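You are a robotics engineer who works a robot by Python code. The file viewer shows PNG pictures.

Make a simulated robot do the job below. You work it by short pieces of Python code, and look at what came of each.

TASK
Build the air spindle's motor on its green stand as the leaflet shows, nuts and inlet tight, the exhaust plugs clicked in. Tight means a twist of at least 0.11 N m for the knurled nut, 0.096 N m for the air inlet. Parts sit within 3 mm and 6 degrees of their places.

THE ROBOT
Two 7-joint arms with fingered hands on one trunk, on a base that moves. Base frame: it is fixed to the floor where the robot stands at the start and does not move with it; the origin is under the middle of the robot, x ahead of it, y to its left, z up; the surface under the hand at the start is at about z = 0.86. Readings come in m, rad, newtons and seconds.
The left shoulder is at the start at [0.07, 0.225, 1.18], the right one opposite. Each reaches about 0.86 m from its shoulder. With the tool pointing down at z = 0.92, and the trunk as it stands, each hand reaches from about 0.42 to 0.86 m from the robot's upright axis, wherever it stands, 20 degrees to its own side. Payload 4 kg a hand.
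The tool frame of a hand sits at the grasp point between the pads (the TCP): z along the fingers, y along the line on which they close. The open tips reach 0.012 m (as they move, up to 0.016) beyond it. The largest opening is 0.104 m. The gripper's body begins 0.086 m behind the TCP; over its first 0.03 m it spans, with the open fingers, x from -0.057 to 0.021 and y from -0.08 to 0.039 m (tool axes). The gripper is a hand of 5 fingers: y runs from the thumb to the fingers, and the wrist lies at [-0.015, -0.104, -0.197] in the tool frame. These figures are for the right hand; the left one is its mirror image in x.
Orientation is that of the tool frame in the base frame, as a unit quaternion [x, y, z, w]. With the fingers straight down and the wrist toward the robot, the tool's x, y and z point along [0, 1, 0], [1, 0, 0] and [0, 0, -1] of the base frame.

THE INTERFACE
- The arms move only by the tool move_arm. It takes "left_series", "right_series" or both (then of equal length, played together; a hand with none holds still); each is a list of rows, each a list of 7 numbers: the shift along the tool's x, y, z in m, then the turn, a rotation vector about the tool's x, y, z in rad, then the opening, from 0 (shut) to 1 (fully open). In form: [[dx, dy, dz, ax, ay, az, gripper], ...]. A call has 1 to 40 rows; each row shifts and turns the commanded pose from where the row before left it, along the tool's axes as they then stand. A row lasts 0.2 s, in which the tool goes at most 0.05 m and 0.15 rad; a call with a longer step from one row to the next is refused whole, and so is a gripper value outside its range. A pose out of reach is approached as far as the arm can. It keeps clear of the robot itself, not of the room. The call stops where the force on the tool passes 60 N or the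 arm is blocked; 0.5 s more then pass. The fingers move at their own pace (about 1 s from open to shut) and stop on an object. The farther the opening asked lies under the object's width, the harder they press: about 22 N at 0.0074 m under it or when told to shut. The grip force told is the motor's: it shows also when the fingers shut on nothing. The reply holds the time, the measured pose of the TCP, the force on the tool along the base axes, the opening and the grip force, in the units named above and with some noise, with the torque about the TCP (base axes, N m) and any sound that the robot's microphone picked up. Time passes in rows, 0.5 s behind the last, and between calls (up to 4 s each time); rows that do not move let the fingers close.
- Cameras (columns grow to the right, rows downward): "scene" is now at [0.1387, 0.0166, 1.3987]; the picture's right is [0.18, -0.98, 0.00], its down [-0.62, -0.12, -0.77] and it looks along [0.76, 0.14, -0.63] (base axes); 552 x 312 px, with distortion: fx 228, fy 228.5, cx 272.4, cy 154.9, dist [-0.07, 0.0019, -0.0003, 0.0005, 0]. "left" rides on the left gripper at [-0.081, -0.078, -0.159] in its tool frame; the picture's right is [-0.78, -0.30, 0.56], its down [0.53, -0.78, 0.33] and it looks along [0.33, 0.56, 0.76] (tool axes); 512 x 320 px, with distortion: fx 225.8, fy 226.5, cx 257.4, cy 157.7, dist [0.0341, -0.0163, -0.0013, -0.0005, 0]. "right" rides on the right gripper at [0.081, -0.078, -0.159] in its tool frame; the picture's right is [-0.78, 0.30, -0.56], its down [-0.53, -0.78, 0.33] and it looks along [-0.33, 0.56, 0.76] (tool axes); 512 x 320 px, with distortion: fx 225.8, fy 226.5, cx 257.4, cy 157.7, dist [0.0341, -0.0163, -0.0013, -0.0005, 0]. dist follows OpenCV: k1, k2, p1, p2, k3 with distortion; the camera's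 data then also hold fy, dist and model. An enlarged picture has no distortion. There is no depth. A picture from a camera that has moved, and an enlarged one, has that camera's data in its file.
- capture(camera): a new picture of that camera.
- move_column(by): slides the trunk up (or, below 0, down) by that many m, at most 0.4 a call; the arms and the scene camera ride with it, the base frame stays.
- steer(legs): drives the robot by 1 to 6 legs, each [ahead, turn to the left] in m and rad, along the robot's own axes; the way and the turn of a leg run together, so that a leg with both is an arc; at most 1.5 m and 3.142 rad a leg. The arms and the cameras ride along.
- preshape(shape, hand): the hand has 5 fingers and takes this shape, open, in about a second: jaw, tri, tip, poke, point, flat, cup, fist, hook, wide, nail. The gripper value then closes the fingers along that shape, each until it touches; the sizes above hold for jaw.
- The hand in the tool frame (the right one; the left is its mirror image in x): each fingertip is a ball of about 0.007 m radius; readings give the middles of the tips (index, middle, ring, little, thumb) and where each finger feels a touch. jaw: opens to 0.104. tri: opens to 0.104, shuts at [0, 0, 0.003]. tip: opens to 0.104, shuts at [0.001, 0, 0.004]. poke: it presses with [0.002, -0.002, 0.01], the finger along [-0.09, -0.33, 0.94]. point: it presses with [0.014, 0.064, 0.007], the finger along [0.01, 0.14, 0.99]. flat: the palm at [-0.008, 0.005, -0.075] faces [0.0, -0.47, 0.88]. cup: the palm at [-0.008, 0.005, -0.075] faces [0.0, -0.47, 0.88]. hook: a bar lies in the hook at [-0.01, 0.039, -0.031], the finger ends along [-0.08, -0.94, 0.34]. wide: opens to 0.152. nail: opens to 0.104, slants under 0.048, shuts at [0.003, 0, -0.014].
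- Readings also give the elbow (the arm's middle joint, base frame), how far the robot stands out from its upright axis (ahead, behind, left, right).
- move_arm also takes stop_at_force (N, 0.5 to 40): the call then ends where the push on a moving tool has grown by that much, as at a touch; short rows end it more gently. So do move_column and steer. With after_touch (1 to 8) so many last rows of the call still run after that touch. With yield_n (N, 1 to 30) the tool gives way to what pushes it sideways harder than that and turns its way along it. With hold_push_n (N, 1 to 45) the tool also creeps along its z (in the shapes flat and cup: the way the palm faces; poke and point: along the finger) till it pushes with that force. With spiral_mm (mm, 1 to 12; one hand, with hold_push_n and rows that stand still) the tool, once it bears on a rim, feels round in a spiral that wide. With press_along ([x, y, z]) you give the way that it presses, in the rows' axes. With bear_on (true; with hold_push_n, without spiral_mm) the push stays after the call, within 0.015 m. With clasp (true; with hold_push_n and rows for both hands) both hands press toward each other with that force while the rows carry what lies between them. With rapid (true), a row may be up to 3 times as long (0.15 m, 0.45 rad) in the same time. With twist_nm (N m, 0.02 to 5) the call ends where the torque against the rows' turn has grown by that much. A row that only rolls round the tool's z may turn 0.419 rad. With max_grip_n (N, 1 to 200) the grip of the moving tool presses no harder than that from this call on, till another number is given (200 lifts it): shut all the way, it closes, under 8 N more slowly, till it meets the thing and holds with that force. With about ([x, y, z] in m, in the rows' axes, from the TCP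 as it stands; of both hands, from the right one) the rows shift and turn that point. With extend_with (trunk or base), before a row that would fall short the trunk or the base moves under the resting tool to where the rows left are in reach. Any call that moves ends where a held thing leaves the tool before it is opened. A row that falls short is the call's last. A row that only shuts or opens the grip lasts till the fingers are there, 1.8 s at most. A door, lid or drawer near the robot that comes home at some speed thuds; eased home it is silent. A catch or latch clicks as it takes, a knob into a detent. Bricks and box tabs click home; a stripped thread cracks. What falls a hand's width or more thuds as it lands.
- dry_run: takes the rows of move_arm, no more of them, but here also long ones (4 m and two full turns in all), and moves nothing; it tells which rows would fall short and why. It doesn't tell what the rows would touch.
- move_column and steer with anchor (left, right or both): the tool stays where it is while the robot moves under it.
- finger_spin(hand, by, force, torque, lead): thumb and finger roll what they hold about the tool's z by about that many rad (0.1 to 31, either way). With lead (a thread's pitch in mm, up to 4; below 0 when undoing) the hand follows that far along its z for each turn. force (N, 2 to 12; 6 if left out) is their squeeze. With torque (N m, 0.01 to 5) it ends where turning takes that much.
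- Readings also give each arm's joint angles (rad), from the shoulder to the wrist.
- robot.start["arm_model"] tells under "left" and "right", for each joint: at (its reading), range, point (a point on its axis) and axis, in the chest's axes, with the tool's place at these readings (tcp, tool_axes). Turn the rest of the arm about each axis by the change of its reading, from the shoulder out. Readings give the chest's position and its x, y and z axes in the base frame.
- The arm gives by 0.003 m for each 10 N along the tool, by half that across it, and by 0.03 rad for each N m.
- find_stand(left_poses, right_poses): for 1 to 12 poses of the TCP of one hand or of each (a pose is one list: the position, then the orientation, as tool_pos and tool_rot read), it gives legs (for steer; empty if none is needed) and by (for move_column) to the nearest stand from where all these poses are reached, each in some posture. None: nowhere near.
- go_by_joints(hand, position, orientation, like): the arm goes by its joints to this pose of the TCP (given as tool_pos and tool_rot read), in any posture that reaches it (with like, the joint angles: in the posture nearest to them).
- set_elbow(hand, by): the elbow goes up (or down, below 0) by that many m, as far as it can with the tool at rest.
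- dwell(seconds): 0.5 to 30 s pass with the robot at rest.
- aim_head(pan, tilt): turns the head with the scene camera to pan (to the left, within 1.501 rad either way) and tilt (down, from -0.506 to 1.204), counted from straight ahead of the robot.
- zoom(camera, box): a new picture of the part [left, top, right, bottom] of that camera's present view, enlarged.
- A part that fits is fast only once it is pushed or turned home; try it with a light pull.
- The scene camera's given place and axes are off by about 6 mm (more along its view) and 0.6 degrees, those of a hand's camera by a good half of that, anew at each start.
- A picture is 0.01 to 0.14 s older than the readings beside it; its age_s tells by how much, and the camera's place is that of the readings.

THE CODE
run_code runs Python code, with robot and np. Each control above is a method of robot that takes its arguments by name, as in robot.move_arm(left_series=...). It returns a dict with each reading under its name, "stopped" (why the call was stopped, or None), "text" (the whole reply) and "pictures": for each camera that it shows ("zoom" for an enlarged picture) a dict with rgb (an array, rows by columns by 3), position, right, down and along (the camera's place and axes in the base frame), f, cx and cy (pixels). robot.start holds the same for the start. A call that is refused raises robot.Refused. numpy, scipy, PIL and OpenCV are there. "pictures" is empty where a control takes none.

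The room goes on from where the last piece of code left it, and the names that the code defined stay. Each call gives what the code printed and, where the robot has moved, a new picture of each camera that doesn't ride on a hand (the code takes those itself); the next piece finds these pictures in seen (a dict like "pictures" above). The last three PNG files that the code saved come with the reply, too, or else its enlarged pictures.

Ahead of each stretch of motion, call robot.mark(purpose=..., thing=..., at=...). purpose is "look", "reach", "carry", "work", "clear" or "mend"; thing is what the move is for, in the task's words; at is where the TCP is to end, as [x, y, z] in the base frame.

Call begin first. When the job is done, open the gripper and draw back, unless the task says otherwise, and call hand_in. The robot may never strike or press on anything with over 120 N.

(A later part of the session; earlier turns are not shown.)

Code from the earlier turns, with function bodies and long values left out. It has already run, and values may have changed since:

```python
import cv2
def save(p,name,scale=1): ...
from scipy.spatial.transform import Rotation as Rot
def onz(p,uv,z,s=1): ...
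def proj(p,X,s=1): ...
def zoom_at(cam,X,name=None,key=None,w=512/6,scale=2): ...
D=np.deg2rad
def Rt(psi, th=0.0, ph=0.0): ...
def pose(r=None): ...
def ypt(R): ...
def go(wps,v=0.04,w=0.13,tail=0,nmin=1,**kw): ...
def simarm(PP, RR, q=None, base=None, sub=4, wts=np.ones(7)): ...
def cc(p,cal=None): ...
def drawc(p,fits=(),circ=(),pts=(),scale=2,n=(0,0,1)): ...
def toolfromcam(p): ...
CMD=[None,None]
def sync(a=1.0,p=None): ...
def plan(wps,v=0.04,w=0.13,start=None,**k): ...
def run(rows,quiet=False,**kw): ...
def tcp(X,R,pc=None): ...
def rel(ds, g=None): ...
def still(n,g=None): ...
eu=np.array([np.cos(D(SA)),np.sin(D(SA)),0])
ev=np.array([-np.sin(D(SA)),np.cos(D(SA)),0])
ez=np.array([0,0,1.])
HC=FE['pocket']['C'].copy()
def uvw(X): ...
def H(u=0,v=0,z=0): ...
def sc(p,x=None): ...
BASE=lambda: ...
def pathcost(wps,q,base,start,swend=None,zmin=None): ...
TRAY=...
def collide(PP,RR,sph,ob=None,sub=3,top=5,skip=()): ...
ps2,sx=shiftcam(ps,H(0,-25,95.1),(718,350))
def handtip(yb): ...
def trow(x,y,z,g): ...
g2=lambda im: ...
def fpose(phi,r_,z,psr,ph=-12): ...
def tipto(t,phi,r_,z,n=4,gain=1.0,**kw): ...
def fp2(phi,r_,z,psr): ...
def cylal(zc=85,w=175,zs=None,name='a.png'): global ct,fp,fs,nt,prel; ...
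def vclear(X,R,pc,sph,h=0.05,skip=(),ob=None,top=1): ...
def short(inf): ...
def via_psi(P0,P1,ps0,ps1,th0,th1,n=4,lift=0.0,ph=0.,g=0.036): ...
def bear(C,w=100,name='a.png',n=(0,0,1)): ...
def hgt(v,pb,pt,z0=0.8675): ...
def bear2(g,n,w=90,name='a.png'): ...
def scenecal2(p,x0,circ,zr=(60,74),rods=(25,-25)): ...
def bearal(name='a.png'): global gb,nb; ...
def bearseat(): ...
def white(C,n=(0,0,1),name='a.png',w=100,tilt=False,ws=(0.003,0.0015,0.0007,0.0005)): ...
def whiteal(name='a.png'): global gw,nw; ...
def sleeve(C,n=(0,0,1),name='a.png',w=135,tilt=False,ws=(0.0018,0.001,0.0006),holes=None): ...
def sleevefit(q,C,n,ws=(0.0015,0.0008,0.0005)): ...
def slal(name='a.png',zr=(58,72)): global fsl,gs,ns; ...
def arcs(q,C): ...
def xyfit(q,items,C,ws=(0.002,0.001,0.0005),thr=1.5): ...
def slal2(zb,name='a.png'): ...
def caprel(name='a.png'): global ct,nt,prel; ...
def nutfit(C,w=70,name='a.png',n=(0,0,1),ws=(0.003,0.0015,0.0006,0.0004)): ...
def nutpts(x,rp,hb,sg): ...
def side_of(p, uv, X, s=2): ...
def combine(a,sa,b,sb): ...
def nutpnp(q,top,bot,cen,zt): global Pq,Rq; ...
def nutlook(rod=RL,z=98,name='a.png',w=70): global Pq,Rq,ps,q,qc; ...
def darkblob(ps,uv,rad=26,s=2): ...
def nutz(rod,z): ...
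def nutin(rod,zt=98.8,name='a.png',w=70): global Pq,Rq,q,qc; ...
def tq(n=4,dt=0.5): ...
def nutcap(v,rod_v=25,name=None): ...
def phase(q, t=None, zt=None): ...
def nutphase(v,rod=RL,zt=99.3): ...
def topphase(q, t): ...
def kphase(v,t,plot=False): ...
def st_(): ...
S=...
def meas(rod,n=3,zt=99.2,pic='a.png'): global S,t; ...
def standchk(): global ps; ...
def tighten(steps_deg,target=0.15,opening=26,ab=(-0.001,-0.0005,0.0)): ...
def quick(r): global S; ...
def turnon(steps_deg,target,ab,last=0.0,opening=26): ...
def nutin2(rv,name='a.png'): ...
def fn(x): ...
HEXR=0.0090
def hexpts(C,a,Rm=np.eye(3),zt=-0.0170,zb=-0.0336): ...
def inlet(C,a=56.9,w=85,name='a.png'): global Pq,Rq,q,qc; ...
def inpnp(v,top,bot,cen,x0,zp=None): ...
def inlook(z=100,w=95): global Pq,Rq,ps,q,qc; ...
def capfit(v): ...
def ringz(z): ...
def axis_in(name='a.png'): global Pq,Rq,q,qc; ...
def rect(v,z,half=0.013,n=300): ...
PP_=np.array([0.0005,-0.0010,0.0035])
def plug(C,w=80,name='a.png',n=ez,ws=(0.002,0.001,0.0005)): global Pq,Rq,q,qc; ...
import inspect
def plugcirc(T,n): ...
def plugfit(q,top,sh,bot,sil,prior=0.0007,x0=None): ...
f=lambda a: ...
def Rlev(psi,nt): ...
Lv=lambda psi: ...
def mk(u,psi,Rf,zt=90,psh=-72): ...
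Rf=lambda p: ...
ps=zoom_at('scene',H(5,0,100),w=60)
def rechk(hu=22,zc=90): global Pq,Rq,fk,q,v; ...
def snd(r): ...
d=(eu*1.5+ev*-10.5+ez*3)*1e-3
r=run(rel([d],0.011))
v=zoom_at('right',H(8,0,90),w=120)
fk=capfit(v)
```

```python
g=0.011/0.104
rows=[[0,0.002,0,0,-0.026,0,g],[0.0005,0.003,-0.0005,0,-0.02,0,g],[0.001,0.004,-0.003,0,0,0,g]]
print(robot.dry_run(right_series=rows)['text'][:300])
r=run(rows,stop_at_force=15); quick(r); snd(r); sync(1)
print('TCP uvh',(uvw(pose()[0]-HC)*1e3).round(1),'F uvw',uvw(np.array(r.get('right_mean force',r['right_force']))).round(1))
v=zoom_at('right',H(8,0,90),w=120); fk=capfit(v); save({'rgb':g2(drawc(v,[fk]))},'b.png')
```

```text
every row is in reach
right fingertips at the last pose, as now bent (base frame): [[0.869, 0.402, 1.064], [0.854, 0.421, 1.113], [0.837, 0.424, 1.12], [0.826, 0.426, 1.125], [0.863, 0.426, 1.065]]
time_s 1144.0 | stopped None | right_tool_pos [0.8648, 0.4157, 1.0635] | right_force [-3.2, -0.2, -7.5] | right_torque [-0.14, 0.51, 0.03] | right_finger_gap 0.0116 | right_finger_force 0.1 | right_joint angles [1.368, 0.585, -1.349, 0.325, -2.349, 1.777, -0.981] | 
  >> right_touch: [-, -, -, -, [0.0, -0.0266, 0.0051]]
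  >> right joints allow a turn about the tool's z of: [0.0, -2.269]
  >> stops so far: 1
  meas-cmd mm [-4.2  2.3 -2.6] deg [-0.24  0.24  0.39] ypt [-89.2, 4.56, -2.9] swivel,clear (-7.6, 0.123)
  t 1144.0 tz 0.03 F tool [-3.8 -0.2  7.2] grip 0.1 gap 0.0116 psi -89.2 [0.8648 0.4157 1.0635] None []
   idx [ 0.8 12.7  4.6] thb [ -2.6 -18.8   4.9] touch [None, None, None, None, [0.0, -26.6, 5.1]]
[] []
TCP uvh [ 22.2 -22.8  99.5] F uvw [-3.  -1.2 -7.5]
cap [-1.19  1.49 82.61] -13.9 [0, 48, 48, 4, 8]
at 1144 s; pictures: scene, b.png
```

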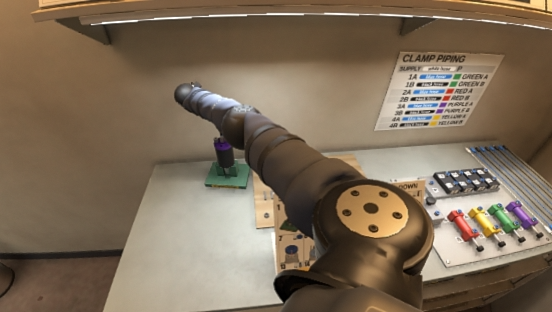

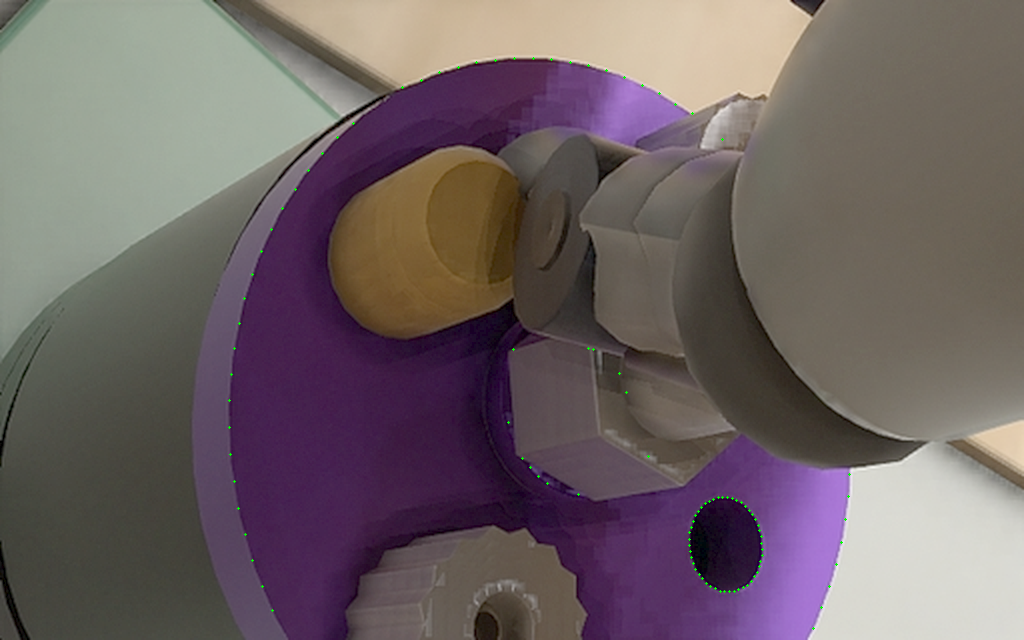

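```python
ab=[0,-0.026,0.005]
for ax in(0.03,-0.03):
    P,R=pose(); A=P+R@np.array(ab); R2=R@Rot.from_rotvec([2*ax,-0.07,0]).as_matrix(); P2=A-R2@np.array(ab)
    oo=simarm(np.array([P,P2]),np.array([R,R2]),q=np.array(S['right_joint angles']),base=BASE(),sub=4); print(ax,[round(float(x),1) for x in ypt(R2)],oo[-1][0].round(2),round(oo[-1][3],4))
```

```text
0.03 [-89.0, 0.6, 0.5] [ 1.4   0.53 -1.32  0.15 -2.32  1.73 -1.1 ] 0.003
-0.03 [-89.3, 0.6, -6.3] [ 1.39  0.49 -1.38  0.13 -2.38  1.79 -1.09] 0.0156
at 1144 s; pictures: none, as the robot has not moved
```

```python
P,R=pose(); A=P+R@np.array(ab); R2=R@Rot.from_rotvec([0.13,-0.065,0]).as_matrix(); P2=A-R2@np.array(ab)
oo=simarm(np.array([P,P2]),np.array([R,R2]),q=np.array(S['right_joint angles']),base=BASE(),sub=4); print([round(float(x),1) for x in ypt(R2)],oo[-1][0].round(2),round(oo[-1][3],4))
g=0.011/0.104
rows=[[0,0.0005,0,0.065,-0.032,0,g],[0,0.001,0,0.065,-0.032,0,g]]
if oo[-1][3]<0.001:
    r=run(rows,about=ab,stop_at_force=15); quick(r); snd(r); sync(1)
    print('TCP uvh',(uvw(pose()[0]-HC)*1e3).round(1),'F uvw',uvw(np.array(r.get('right_mean force',r['right_force']))).round(1))
    v=zoom_at('right',H(8,0,90),w=120); fk=capfit(v); save({'rgb':g2(drawc(v,[fk]))},'b.png')
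```

```text
[-88.8, 0.8, 4.5] [ 1.37  0.62 -1.29  0.3  -2.28  1.74 -1.06] 0.0
time_s 1144.9 | stopped None | right_tool_pos [0.8622, 0.4155, 1.0635] | right_force [-12.8, 1.8, -4.5] | right_torque [-0.08, 0.06, 0.32] | right_finger_gap 0.0125 | right_finger_force 0.0 | right_joint angles [1.363, 0.654, -1.286, 0.384, -2.272, 1.754, -1.025] | 
  >> right_touch: [-, -, -, -, [0.0025, -0.022, 0.0049]]
  >> right joints allow a turn about the tool's z of: [0.0, -2.094]
  >> stops so far: 1
  meas-cmd mm [-3.1  1.9  3.4] deg [ 0.04 -0.89  0.56] ypt [-88.21, 1.79, 4.56] swivel,clear (-10.6, 0.122)
  t 1144.9 tz 0.32 F tool [-12.9  -1.8   4.3] grip 0.0 gap 0.0125 psi -88.2 [0.8622 0.4155 1.0635] None []
   idx [ 0.8 12.7  4.6] thb [ -1.2 -13.6   2.6] touch [None, None, None, None, [2.5, -22.0, 4.9]]
[] []
TCP uvh [ 19.8 -23.7  99.5] F uvw [-12.7  -2.1  -4.5]
cap [-2.15  0.42 82.9 ] -13.7 [1, 48, 49, 2, 21]
at 1145 s; pictures: scene, b.png
```

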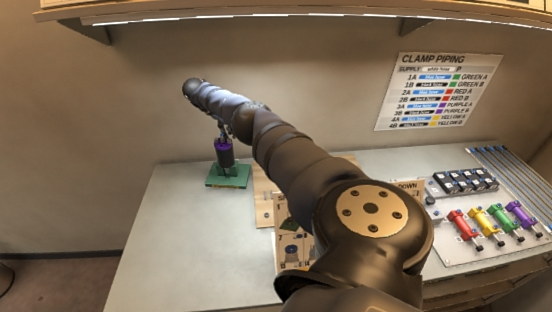

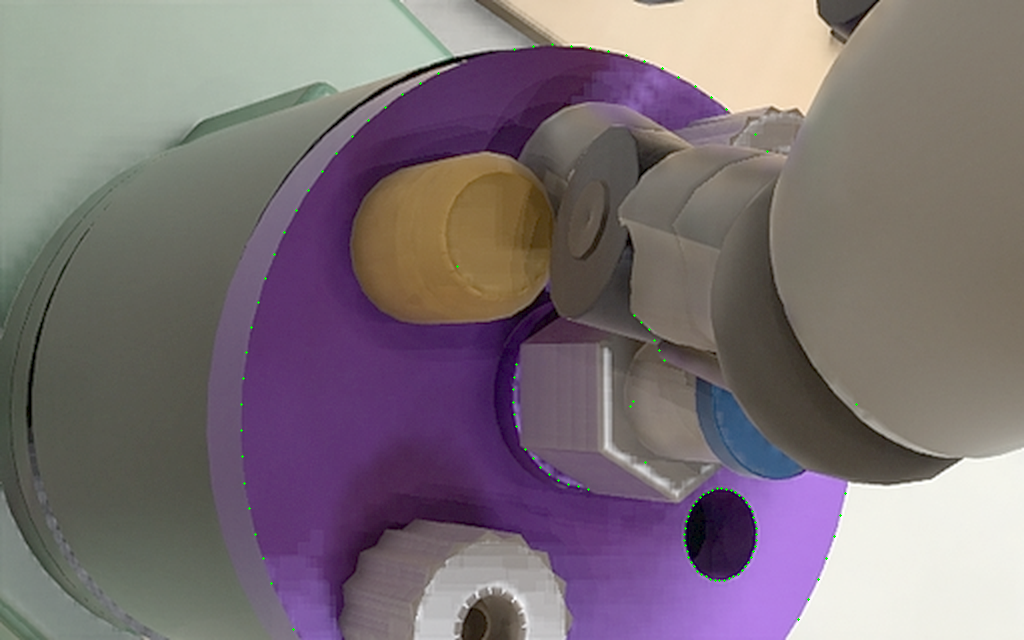

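```python
ds=[(eu*a+ev*b+ez*c)*1e-3 for a,b,c in[(-1.8,-2.2,2),(-0.3,-1.2,6),(0.5,0,9),(1,0,12)]]
r=run(rel(ds),stop_at_force=22); quick(r); snd(r); sync(1)
print('TCP uvh',(uvw(pose()[0]-HC)*1e3).round(1),'F uvw',uvw(np.array(r.get('right_mean force',r['right_force']))).round(1))
v=zoom_at('right',H(8,0,90),w=110); fk=capfit(v); save({'rgb':g2(drawc(v,[fk]))},'b.png')
```

```text
time_s 1147.3 | stopped None | right_tool_pos [0.8675, 0.4101, 1.0922] | right_force [-0.8, 0.6, -0.7] | right_torque [-0.01, -0.03, 0.02] | right_finger_gap 0.0101 | right_finger_force 0.0 | right_joint angles [1.403, 0.716, -1.286, 0.49, -2.272, 1.826, -1.002] | 
  >> right joints allow a turn about the tool's z of: [0.0, -2.094]
  >> stops so far: 1
  meas-cmd mm [ 6.9 -2.3 -0.3] deg [ 0.25 -0.55 -0.59] ypt [-88.75, 2.34, 4.79] swivel,clear (-11.4, 0.132)
  t 1147.3 tz 0.02 F tool [-0.8 -0.6  0.7] grip 0.0 gap 0.0101 psi -88.8 [0.8675 0.4101 1.0922] None []
   idx [ 0.8 12.7  4.6] thb [  1.9 -13.3   2.9] touch []
[] []
TCP uvh [ 26.4 -27.3 128.2] F uvw [-0.9  0.3 -0.7]
cap [-0.98  0.43 82.9 ] -14.0 [1, 47, 50, 9, 25]
at 1147 s; pictures: scene, b.png
```

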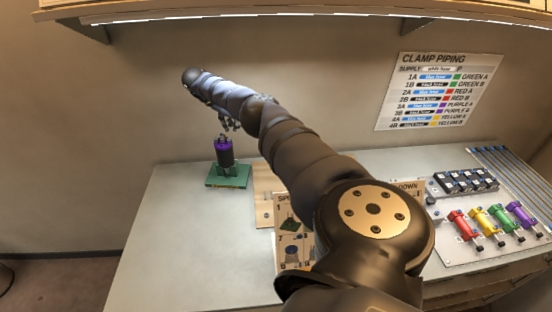

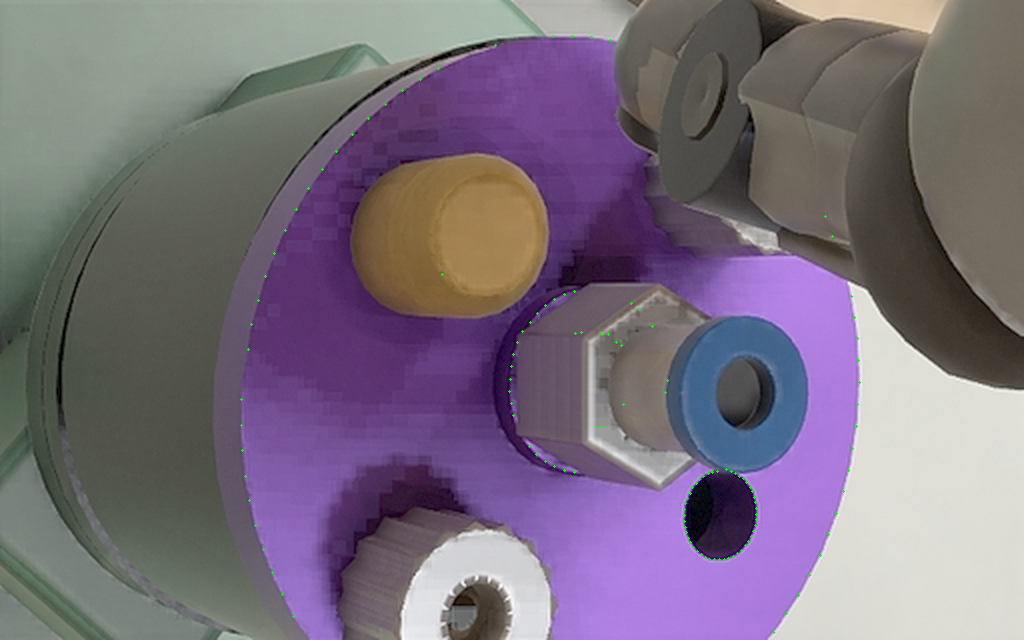

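```python
ps_before=ps
ps2=zoom_at('scene',H(5,0,100),w=60)
save({'rgb':g2(np.vstack([ps_before['rgb'],ps2['rgb']]))},'a.png',2)
pb=zoom_at('scene',H(0,0,-30),w=92); save({'rgb':g2(pb['rgb'])},'b.png',2)
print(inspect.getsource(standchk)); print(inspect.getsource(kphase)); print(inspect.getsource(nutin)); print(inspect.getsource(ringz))
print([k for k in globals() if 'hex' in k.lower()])
```

```text
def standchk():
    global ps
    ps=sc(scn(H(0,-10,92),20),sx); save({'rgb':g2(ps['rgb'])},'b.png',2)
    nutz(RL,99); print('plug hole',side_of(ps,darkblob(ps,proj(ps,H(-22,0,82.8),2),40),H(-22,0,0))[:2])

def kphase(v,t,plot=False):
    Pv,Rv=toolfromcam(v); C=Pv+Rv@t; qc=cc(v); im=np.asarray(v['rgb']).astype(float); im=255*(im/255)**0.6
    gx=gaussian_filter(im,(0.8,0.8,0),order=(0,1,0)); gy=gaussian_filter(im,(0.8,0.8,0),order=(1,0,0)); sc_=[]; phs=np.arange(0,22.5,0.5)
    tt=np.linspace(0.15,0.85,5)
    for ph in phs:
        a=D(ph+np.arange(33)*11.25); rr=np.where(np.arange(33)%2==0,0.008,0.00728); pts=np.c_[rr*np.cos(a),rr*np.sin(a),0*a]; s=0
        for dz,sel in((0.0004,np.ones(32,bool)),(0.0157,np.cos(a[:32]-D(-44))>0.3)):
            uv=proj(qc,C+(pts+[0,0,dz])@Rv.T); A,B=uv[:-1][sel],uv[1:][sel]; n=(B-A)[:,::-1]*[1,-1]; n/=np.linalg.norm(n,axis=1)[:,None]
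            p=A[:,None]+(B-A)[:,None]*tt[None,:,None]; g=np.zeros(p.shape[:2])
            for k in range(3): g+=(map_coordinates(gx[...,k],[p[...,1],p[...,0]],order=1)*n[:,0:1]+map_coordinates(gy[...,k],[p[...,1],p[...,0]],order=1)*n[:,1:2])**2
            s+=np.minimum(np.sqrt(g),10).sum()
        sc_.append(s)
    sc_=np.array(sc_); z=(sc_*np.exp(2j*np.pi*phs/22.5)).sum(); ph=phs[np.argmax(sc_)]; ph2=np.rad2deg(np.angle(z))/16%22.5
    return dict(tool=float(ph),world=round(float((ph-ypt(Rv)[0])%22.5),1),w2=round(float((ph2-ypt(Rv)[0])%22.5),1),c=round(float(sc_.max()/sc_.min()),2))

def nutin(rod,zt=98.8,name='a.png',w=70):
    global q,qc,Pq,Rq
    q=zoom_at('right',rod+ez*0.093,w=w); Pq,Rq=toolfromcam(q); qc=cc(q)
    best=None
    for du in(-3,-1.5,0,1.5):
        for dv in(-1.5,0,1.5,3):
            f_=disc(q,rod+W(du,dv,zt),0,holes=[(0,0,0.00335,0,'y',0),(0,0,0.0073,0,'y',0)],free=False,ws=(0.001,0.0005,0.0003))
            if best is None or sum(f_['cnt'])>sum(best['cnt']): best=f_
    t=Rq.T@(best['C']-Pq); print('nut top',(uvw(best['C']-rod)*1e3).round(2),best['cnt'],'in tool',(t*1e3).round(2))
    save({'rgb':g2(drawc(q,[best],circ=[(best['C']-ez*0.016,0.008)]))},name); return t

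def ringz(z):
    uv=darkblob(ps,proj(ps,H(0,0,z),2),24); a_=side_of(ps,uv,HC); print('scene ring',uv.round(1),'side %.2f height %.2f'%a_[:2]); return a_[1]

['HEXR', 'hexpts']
at 1147 s; pictures: a.png, b.png
```

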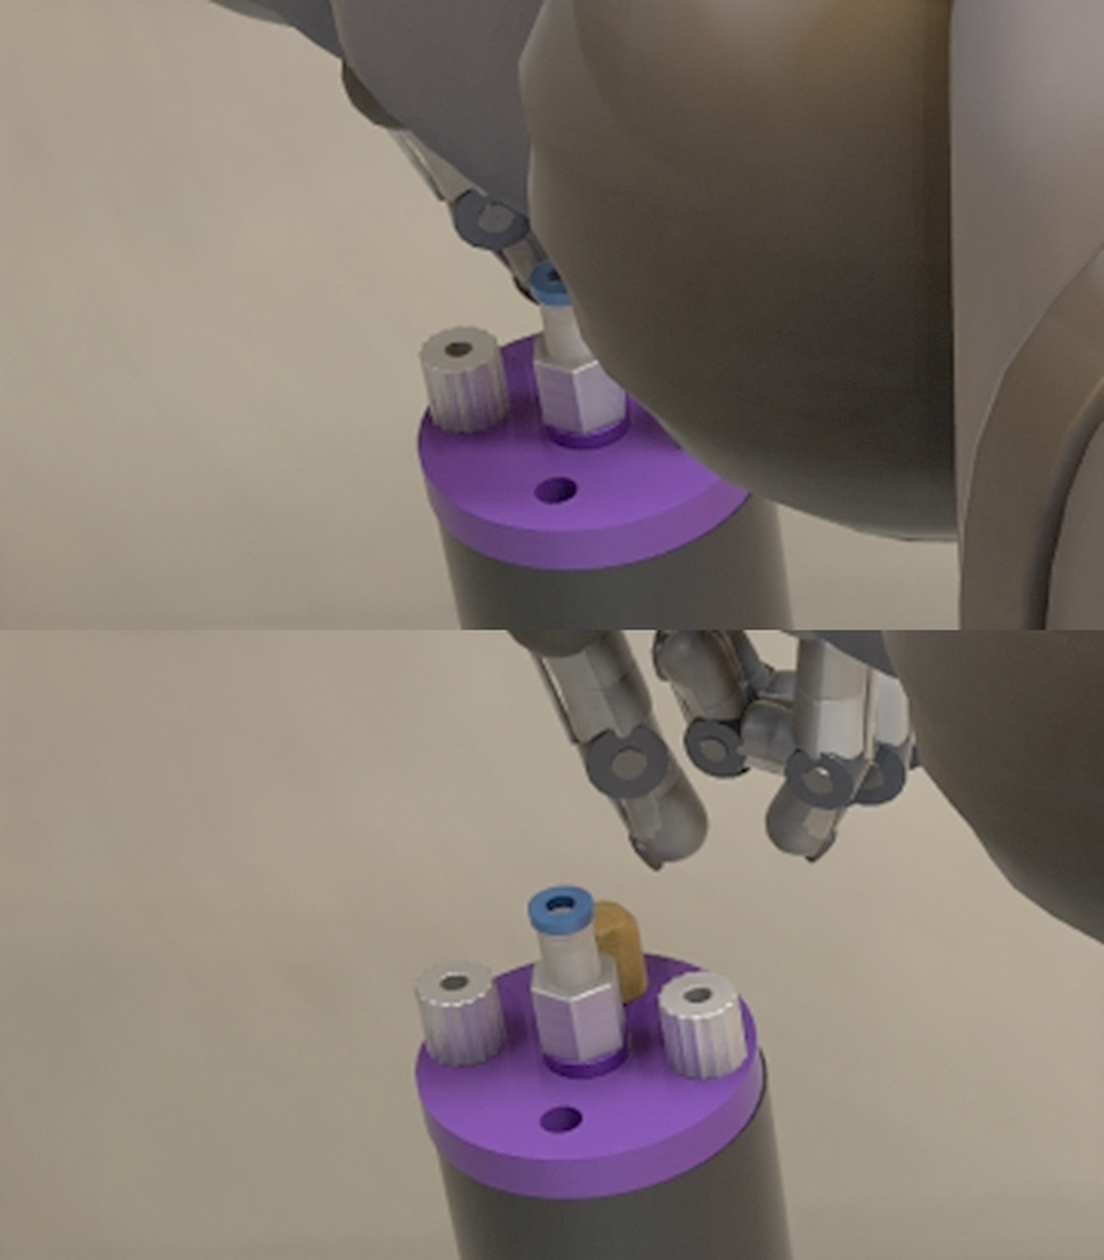

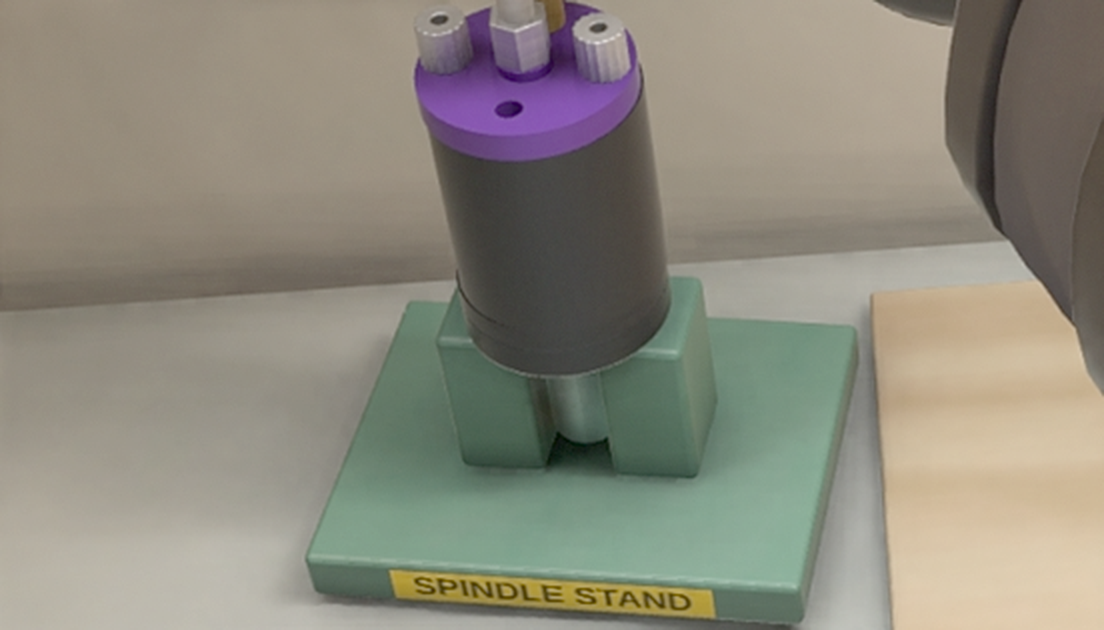

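```python
print(HEXR)
pbc=sc(pb,sx); f=lambda a:(np.array(a,float)+.5)/2-.5
for z in(0.875,0.88):
    X=[onz(pbc,f(p),z) for p in[(307,558),(806,591),(858,327),(407,301)]]; X=np.array(X)
    e=np.diff(np.vstack([X,X[:1]]),axis=0); print(z,X.mean(0).round(4),np.linalg.norm(e,axis=1).round(4),((np.rad2deg(np.arctan2(e[:,1],e[:,0]))+45)%90-45).round(1))
def crop(p,X,w=70,s=6):
    u,v=proj(p,X); M=np.array([[s,0,-s*(u-w/2)],[0,s,-s*(v-w/2)]]); return cv2.warpAffine(np.asarray(p['rgb']).astype(np.uint8),M,(w*s,w*s),flags=cv2.INTER_CUBIC)
A=crop(sc(ps_before,sx),H(0,0,95),80); B=crop(sc(ps2,sx),H(0,0,95),80)
save({'rgb':np.clip((np.vstack([A,B]).astype(float)-50)*2,0,255)},'a.png')
```

```text
0.009
0.875 [0.8559 0.4453 0.875 ] [0.172  0.1291 0.1715 0.1287] [-15.1 -13.6 -14.9 -13.8]
0.88 [0.8509 0.4448 0.88  ] [0.1707 0.1282 0.1703 0.1278] [-15.1 -13.6 -14.9 -13.8]
at 1147 s; pictures: a.png
```

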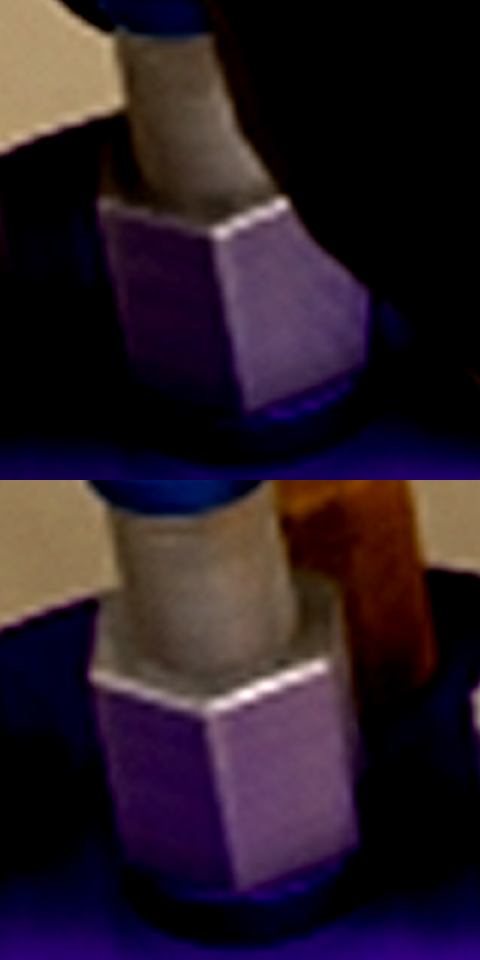

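```python
q=zoom_at('right',H(16,0,92),w=55); Pq,Rq=toolfromcam(q); save({'rgb':g2(q['rgb'])},'a.png',2)
p3=sc(zoom_at('scene',H(14,-3,98),w=26),sx); save({'rgb':g2(drawc(p3,[],circ=[(fk['geo'][0][0]+[0.001,0,0.0168],0.0055),(fk['geo'][0][0]+[0.001,0,0.0135],0.0074),(fk['geo'][0][0]+[0.001,0,0],0.0074),(fk['geo'][1][0]+[0.001,0,0],0.0043)]))},'b.png')
```

```text
at 1147 s; pictures: a.png, b.png
```

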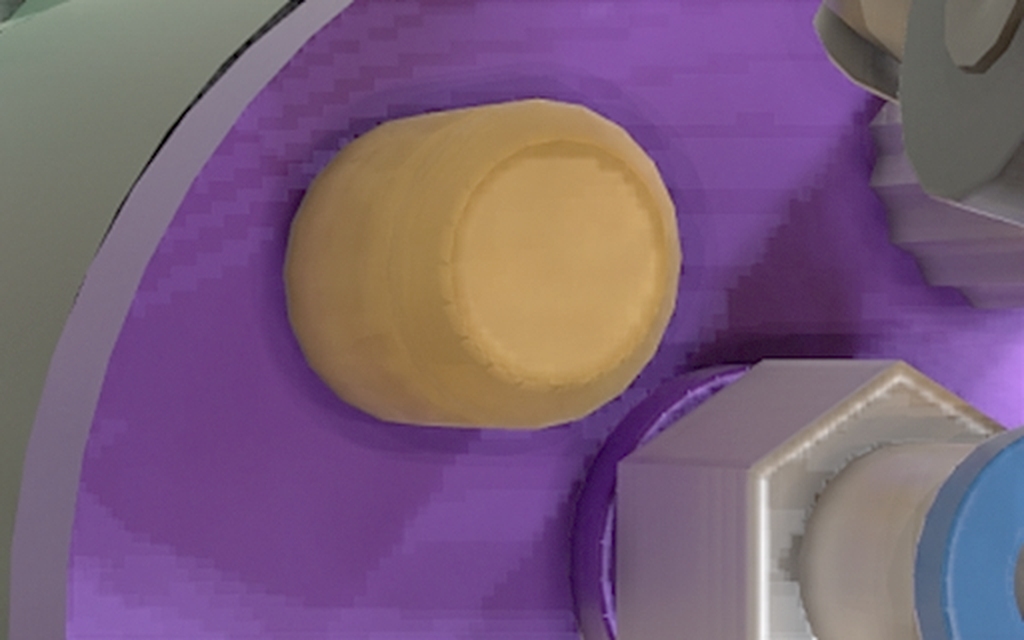

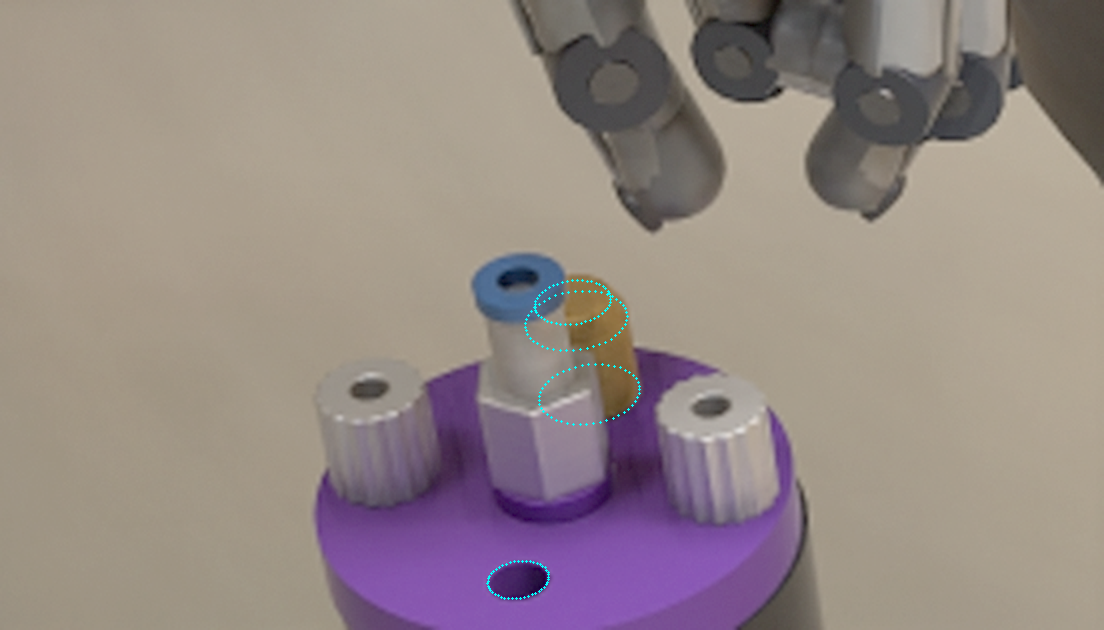

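```python
Ta,na=plugfit(q,[(442,260),(450,320),(480,368),(530,390),(580,385),(635,345),(662,290),(662,235),(635,175),(590,143),(540,139),(490,160),(455,205)],
 [(540,99),(600,115),(650,165),(680,240),(672,315),(630,385),(565,425)],[(385,124),(330,160),(297,205),(284,270),(295,340),(335,398),(390,422)],[(420,115),(470,107),(510,101),(430,425),(470,427),(510,429)],prior=10)
cam_=cc(q)['position']; T=Pq+Rq@Ta; n=Rq@na; print('axis',np.rad2deg(uvw(n)[:2]).round(1)); print(Pq-toolfromcam(v)[0])
for h in(99,100,101,102,103):
    z=fk['C'][2]+(h-82.8)*1e-3; X=cam_+(T-cam_)*(z-cam_[2])/(T[2]-cam_[2]); print(h,'top rel hole',(uvw(X-fk['geo'][0][0])*1e3).round(2))
```

```text
top in tool [  5.05 -28.85  25.22] axis in tool [ 0.03  -0.082 -0.996] grip [  5.7  -30.64   3.5 ] rt 5.54 rms 1.02 world tilt [-0.5 -0. ]
axis [-0.5 -0.2]
[0. 0. 0.]
99 top rel hole [-0.54 -0.35 16.2 ]
100 top rel hole [-0.26 -0.06 17.2 ]
101 top rel hole [ 0.03  0.23 18.2 ]
102 top rel hole [ 0.32  0.51 19.2 ]
103 top rel hole [ 0.6  0.8 20.2]
at 1147 s; pictures: b.png
```

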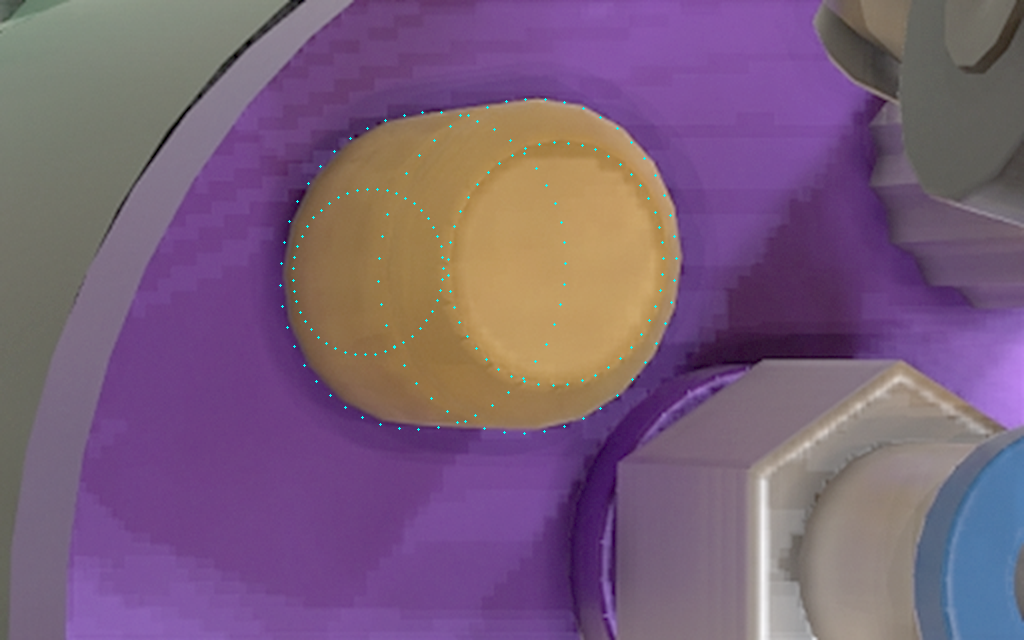

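```python
SA=-14.0; eu=np.array([np.cos(D(SA)),np.sin(D(SA)),0]); ev=np.array([-eu[1],eu[0],0])
TRAY['nutL']=(*H(0,25)[:2],0.008,1.063); TRAY['nutR']=(*H(0,-25)[:2],0.008,1.063); TRAY['plugF']=(*H(22,0)[:2],0.0075,HC[2]+0.101)
P0,R0=CMD[0].copy(),CMD[1].copy()
P2t=np.array([0.6692,-0.0822,0.8955])
for psi in(-100,-103,-106):
    Rg=Rt(psi,10); Pg=tcp(P2t-ez*0.0055,Rg,PP_)
    wps=[(P0+[-0.008,-0.03,0.012],Rt(-87,5,3),0.027),(np.array([0.76,0.20,1.06]),Rt(-84,9),0.027),(Pg+[0.006,0.03,0.065],Rt(psi+4,10),0.027),(Pg+[0,0,0.024],Rg,0.027)]
    c,inf=pathcost(wps+[(Pg,Rg,0.027)],np.array(S['right_joint angles']),BASE(),(P0,R0)); rows,PP,RR=plan(wps); print(psi,round(c,1),short(inf),[(a,float(b)) for a,b,_,_ in collide(PP,RR,handtip(21),top=4)])
```

```text
-100 10.0 {'n': 17.0, 'mg': 0.09, 'elb': -0.011, 'clr': 0.05, 'err': 0.0, 'wall': 0.013, 'sw': 68.0, 'q': array([ 0.81,  1.71, -2.06,  1.39, -1.95,  0.78, -0.34])} [('ring', 12.2), ('p2', 16.8), ('wall', 18.9), ('plugF', 22.6)]
-103 9.8 {'n': 17.0, 'mg': 0.09, 'elb': -0.013, 'clr': 0.054, 'err': 0.0, 'wall': 0.013, 'sw': 68.0, 'q': array([ 0.8 ,  1.7 , -2.05,  1.37, -1.9 ,  0.8 , -0.35])} [('ring', 12.2), ('p2', 16.8), ('wall', 18.9), ('plugF', 22.6)]
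-106 9.7 {'n': 17.0, 'mg': 0.09, 'elb': -0.015, 'clr': 0.057, 'err': 0.0, 'wall': 0.013, 'sw': 67.0, 'q': array([ 0.8 ,  1.69, -2.04,  1.35, -1.84,  0.83, -0.35])} [('ring', 12.2), ('p2', 16.8), ('wall', 18.9), ('plugF', 22.6)]
at 1147 s; pictures: none, as the robot has not moved
```

```python
psi=-103; Rg=Rt(psi,10); Pg=tcp(P2t-ez*0.0055,Rg,PP_)
wps=[(P0+[-0.012,-0.03,0.012],Rt(-87,5,3),0.018),(np.array([0.76,0.20,1.06]),Rt(-84,9),0.027),(Pg+[0.006,0.03,0.065],Rt(psi+4,10),0.027),(Pg+[0,0,0.024],Rg,0.027)]
robot.mark(purpose='reach',thing='exhaust plug',at=[float(x) for x in Pg])
r=go(wps,tail=1); quick(r); snd(r)
C=plug(P2t); qa=q
```

```text
time_s 1151.2 | stopped None | right_tool_pos [0.6665, -0.0809, 0.917] | right_force [-0.7, 0.3, 0.2] | right_torque [0.02, -0.02, -0.02] | right_finger_gap 0.0251 | right_finger_force 0.0 | right_joint angles [0.785, 1.765, -1.957, 1.435, -1.915, 0.862, -0.38] | 
  >> right joints allow a turn about the tool's z of: [1.745, -0.698]
  >> stops so far: 1
  meas-cmd mm [-1.4  2.  -0.4] deg [ 0.23  0.16 -0.01] ypt [-103.01, 9.79, 0.19] swivel,clear (63.4, 0.061)
  t 1151.2 tz -0.02 F tool [-0.7 -0.1 -0.3] grip 0.0 gap 0.0251 psi -103.0 [ 0.6665 -0.0809  0.917 ] None []
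   idx [ 0.  20.2  3.7] thb [ -0.1 -22.2   2.6] touch []
[] []
plug top [ 0.6705 -0.0805  0.8955] [19, 46, 38, 65] in tool [-0.64 -1.48 21.32] grip point in tool [-1.57 -1.46 26.74] cam z-TCP z -0.4
at 1151 s; pictures: scene, a.png
```

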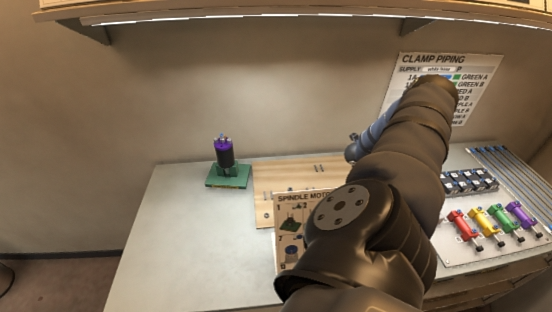

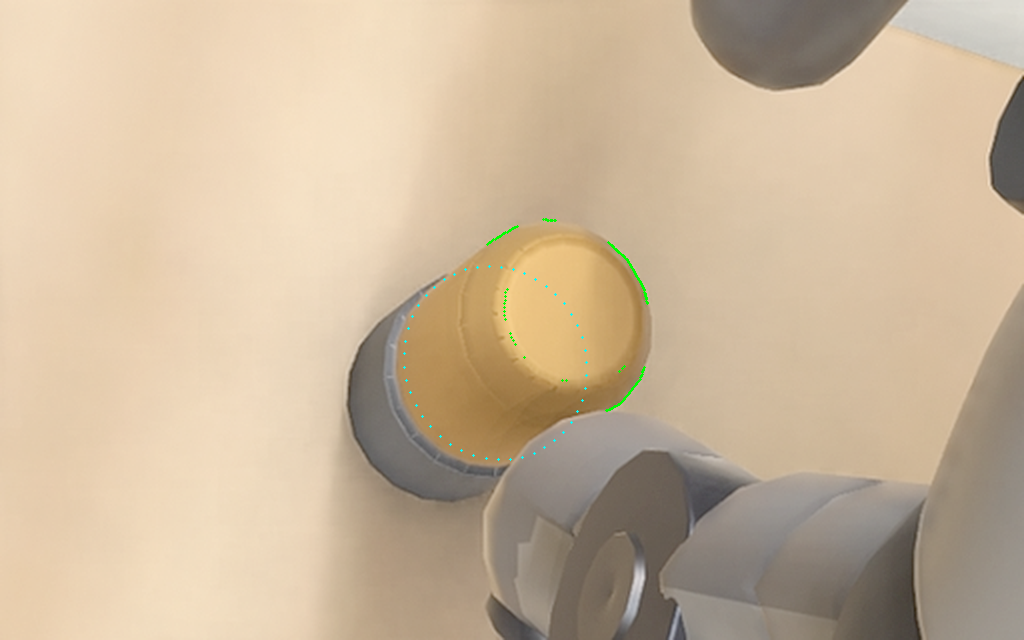

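```python
d=Rq@(np.array([-1.27,-1.76,27.0])*1e-3-np.array([1.0,-1.2,3.5])*1e-3); print(d*1e3)
r=run(rel([[d[0]*0.6,d[1]*0.6,d[2]*0.35],[d[0]*0.4,d[1]*0.4,d[2]*0.35],[0,0,d[2]*0.3]]),stop_at_force=3); quick(r)
C=plug(C)
P,R=pose(); q=zoom_at('right',P+R@np.array([0,-0.001,0.008]),w=55); Pq,Rq=toolfromcam(q); save({'rgb':g2(q['rgb'])},'b.png',2)
```

```text
[  1.8241   0.2229 -23.5444]
time_s 1152.5 | stopped None | right_tool_pos [0.6685, -0.0829, 0.8934] | right_force [0.3, -0.2, -0.5] | right_torque [0.04, 0.04, -0.02] | right_finger_gap 0.0251 | right_finger_force 0.1 | right_joint angles [0.761, 1.688, -1.997, 1.365, -1.885, 0.808, -0.36] | 
  >> right joints allow a turn about the tool's z of: [1.571, -0.698]
  >> stops so far: 1
  meas-cmd mm [-0.7 -0.9 -0.3] deg [ 0.15  0.1  -0.  ] ypt [-103.01, 9.79, 0.19] swivel,clear (67.4, 0.054)
  t 1152.5 tz -0.02 F tool [0.2 0.1 0.5] grip 0.1 gap 0.0251 psi -103.0 [ 0.6685 -0.0829  0.8934] None []
   idx [ 0.  20.2  3.7] thb [ -0.1 -22.2   2.6] touch []
plug top [ 0.6699 -0.0819  0.8955] [17, 37, 61, 50] in tool [ 0.93 -1.99 -2.76] grip point in tool [ 0.   -1.97  2.67] cam z-TCP z -0.8
at 1152 s; pictures: scene, a.png, b.png
```

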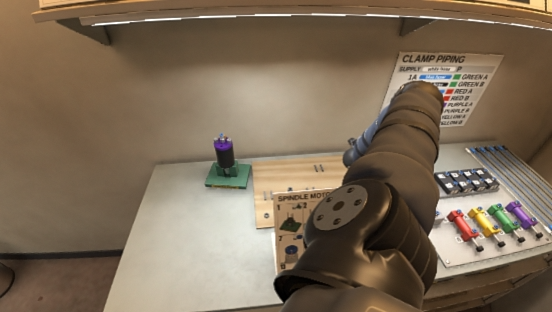

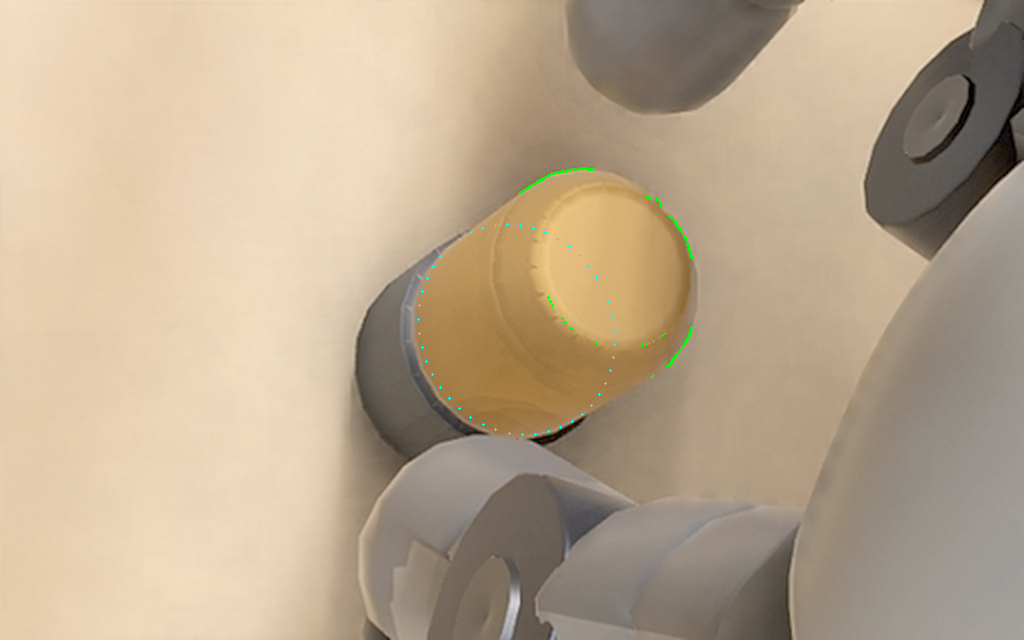

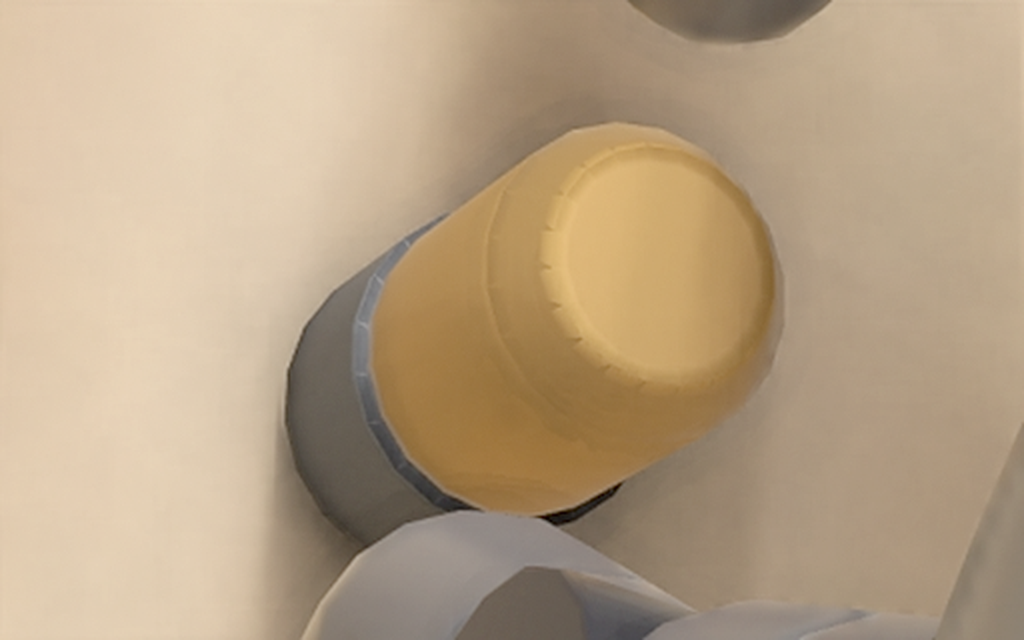

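```python
r=run([trow(-1.1,-0.4,0,27)]+still(2,0),max_grip_n=7); quick(r)
P,R=pose(); q=zoom_at('right',P+R@np.array([0,-0.001,0.008]),w=55); Pq,Rq=toolfromcam(q); save({'rgb':g2(q['rgb'])},'b.png',2)
```

```text
time_s 1154.1 | stopped None | right_tool_pos [0.6683, -0.081, 0.8926] | right_force [1.1, 0.0, 1.0] | right_torque [0.03, -0.02, -0.01] | right_finger_gap 0.008 | right_finger_force 7.4 | right_joint angles [0.761, 1.689, -1.995, 1.368, -1.888, 0.81, -0.354] | 
  >> right_mean force: [0.16, 0.34, 0.29]
  >> right_touch: [[0.0011, 0.0075, 0.0036], -, -, -, [-0.0019, -0.0072, 0.0046]]
  >> right joints allow a turn about the tool's z of: [1.571, -0.698]
  >> stops so far: 1
  meas-cmd mm [ 0.   0.4 -0.9] deg [ 0.15  0.1  -0.  ] ypt [-103.01, 9.79, 0.19] swivel,clear (67.3, 0.054)
  t 1154.1 tz -0.01 F tool [ 0.1 -0.4 -0.3] grip 7.4 gap 0.008 psi -103.0 [ 0.6683 -0.081   0.8926] None []
   idx [ 0.3 11.4  4.5] thb [ -0.5 -12.8   2.8] touch [[1.1, 7.5, 3.6], None, None, None, [-1.9, -7.2, 4.6]]
at 1154 s; pictures: scene, b.png
```

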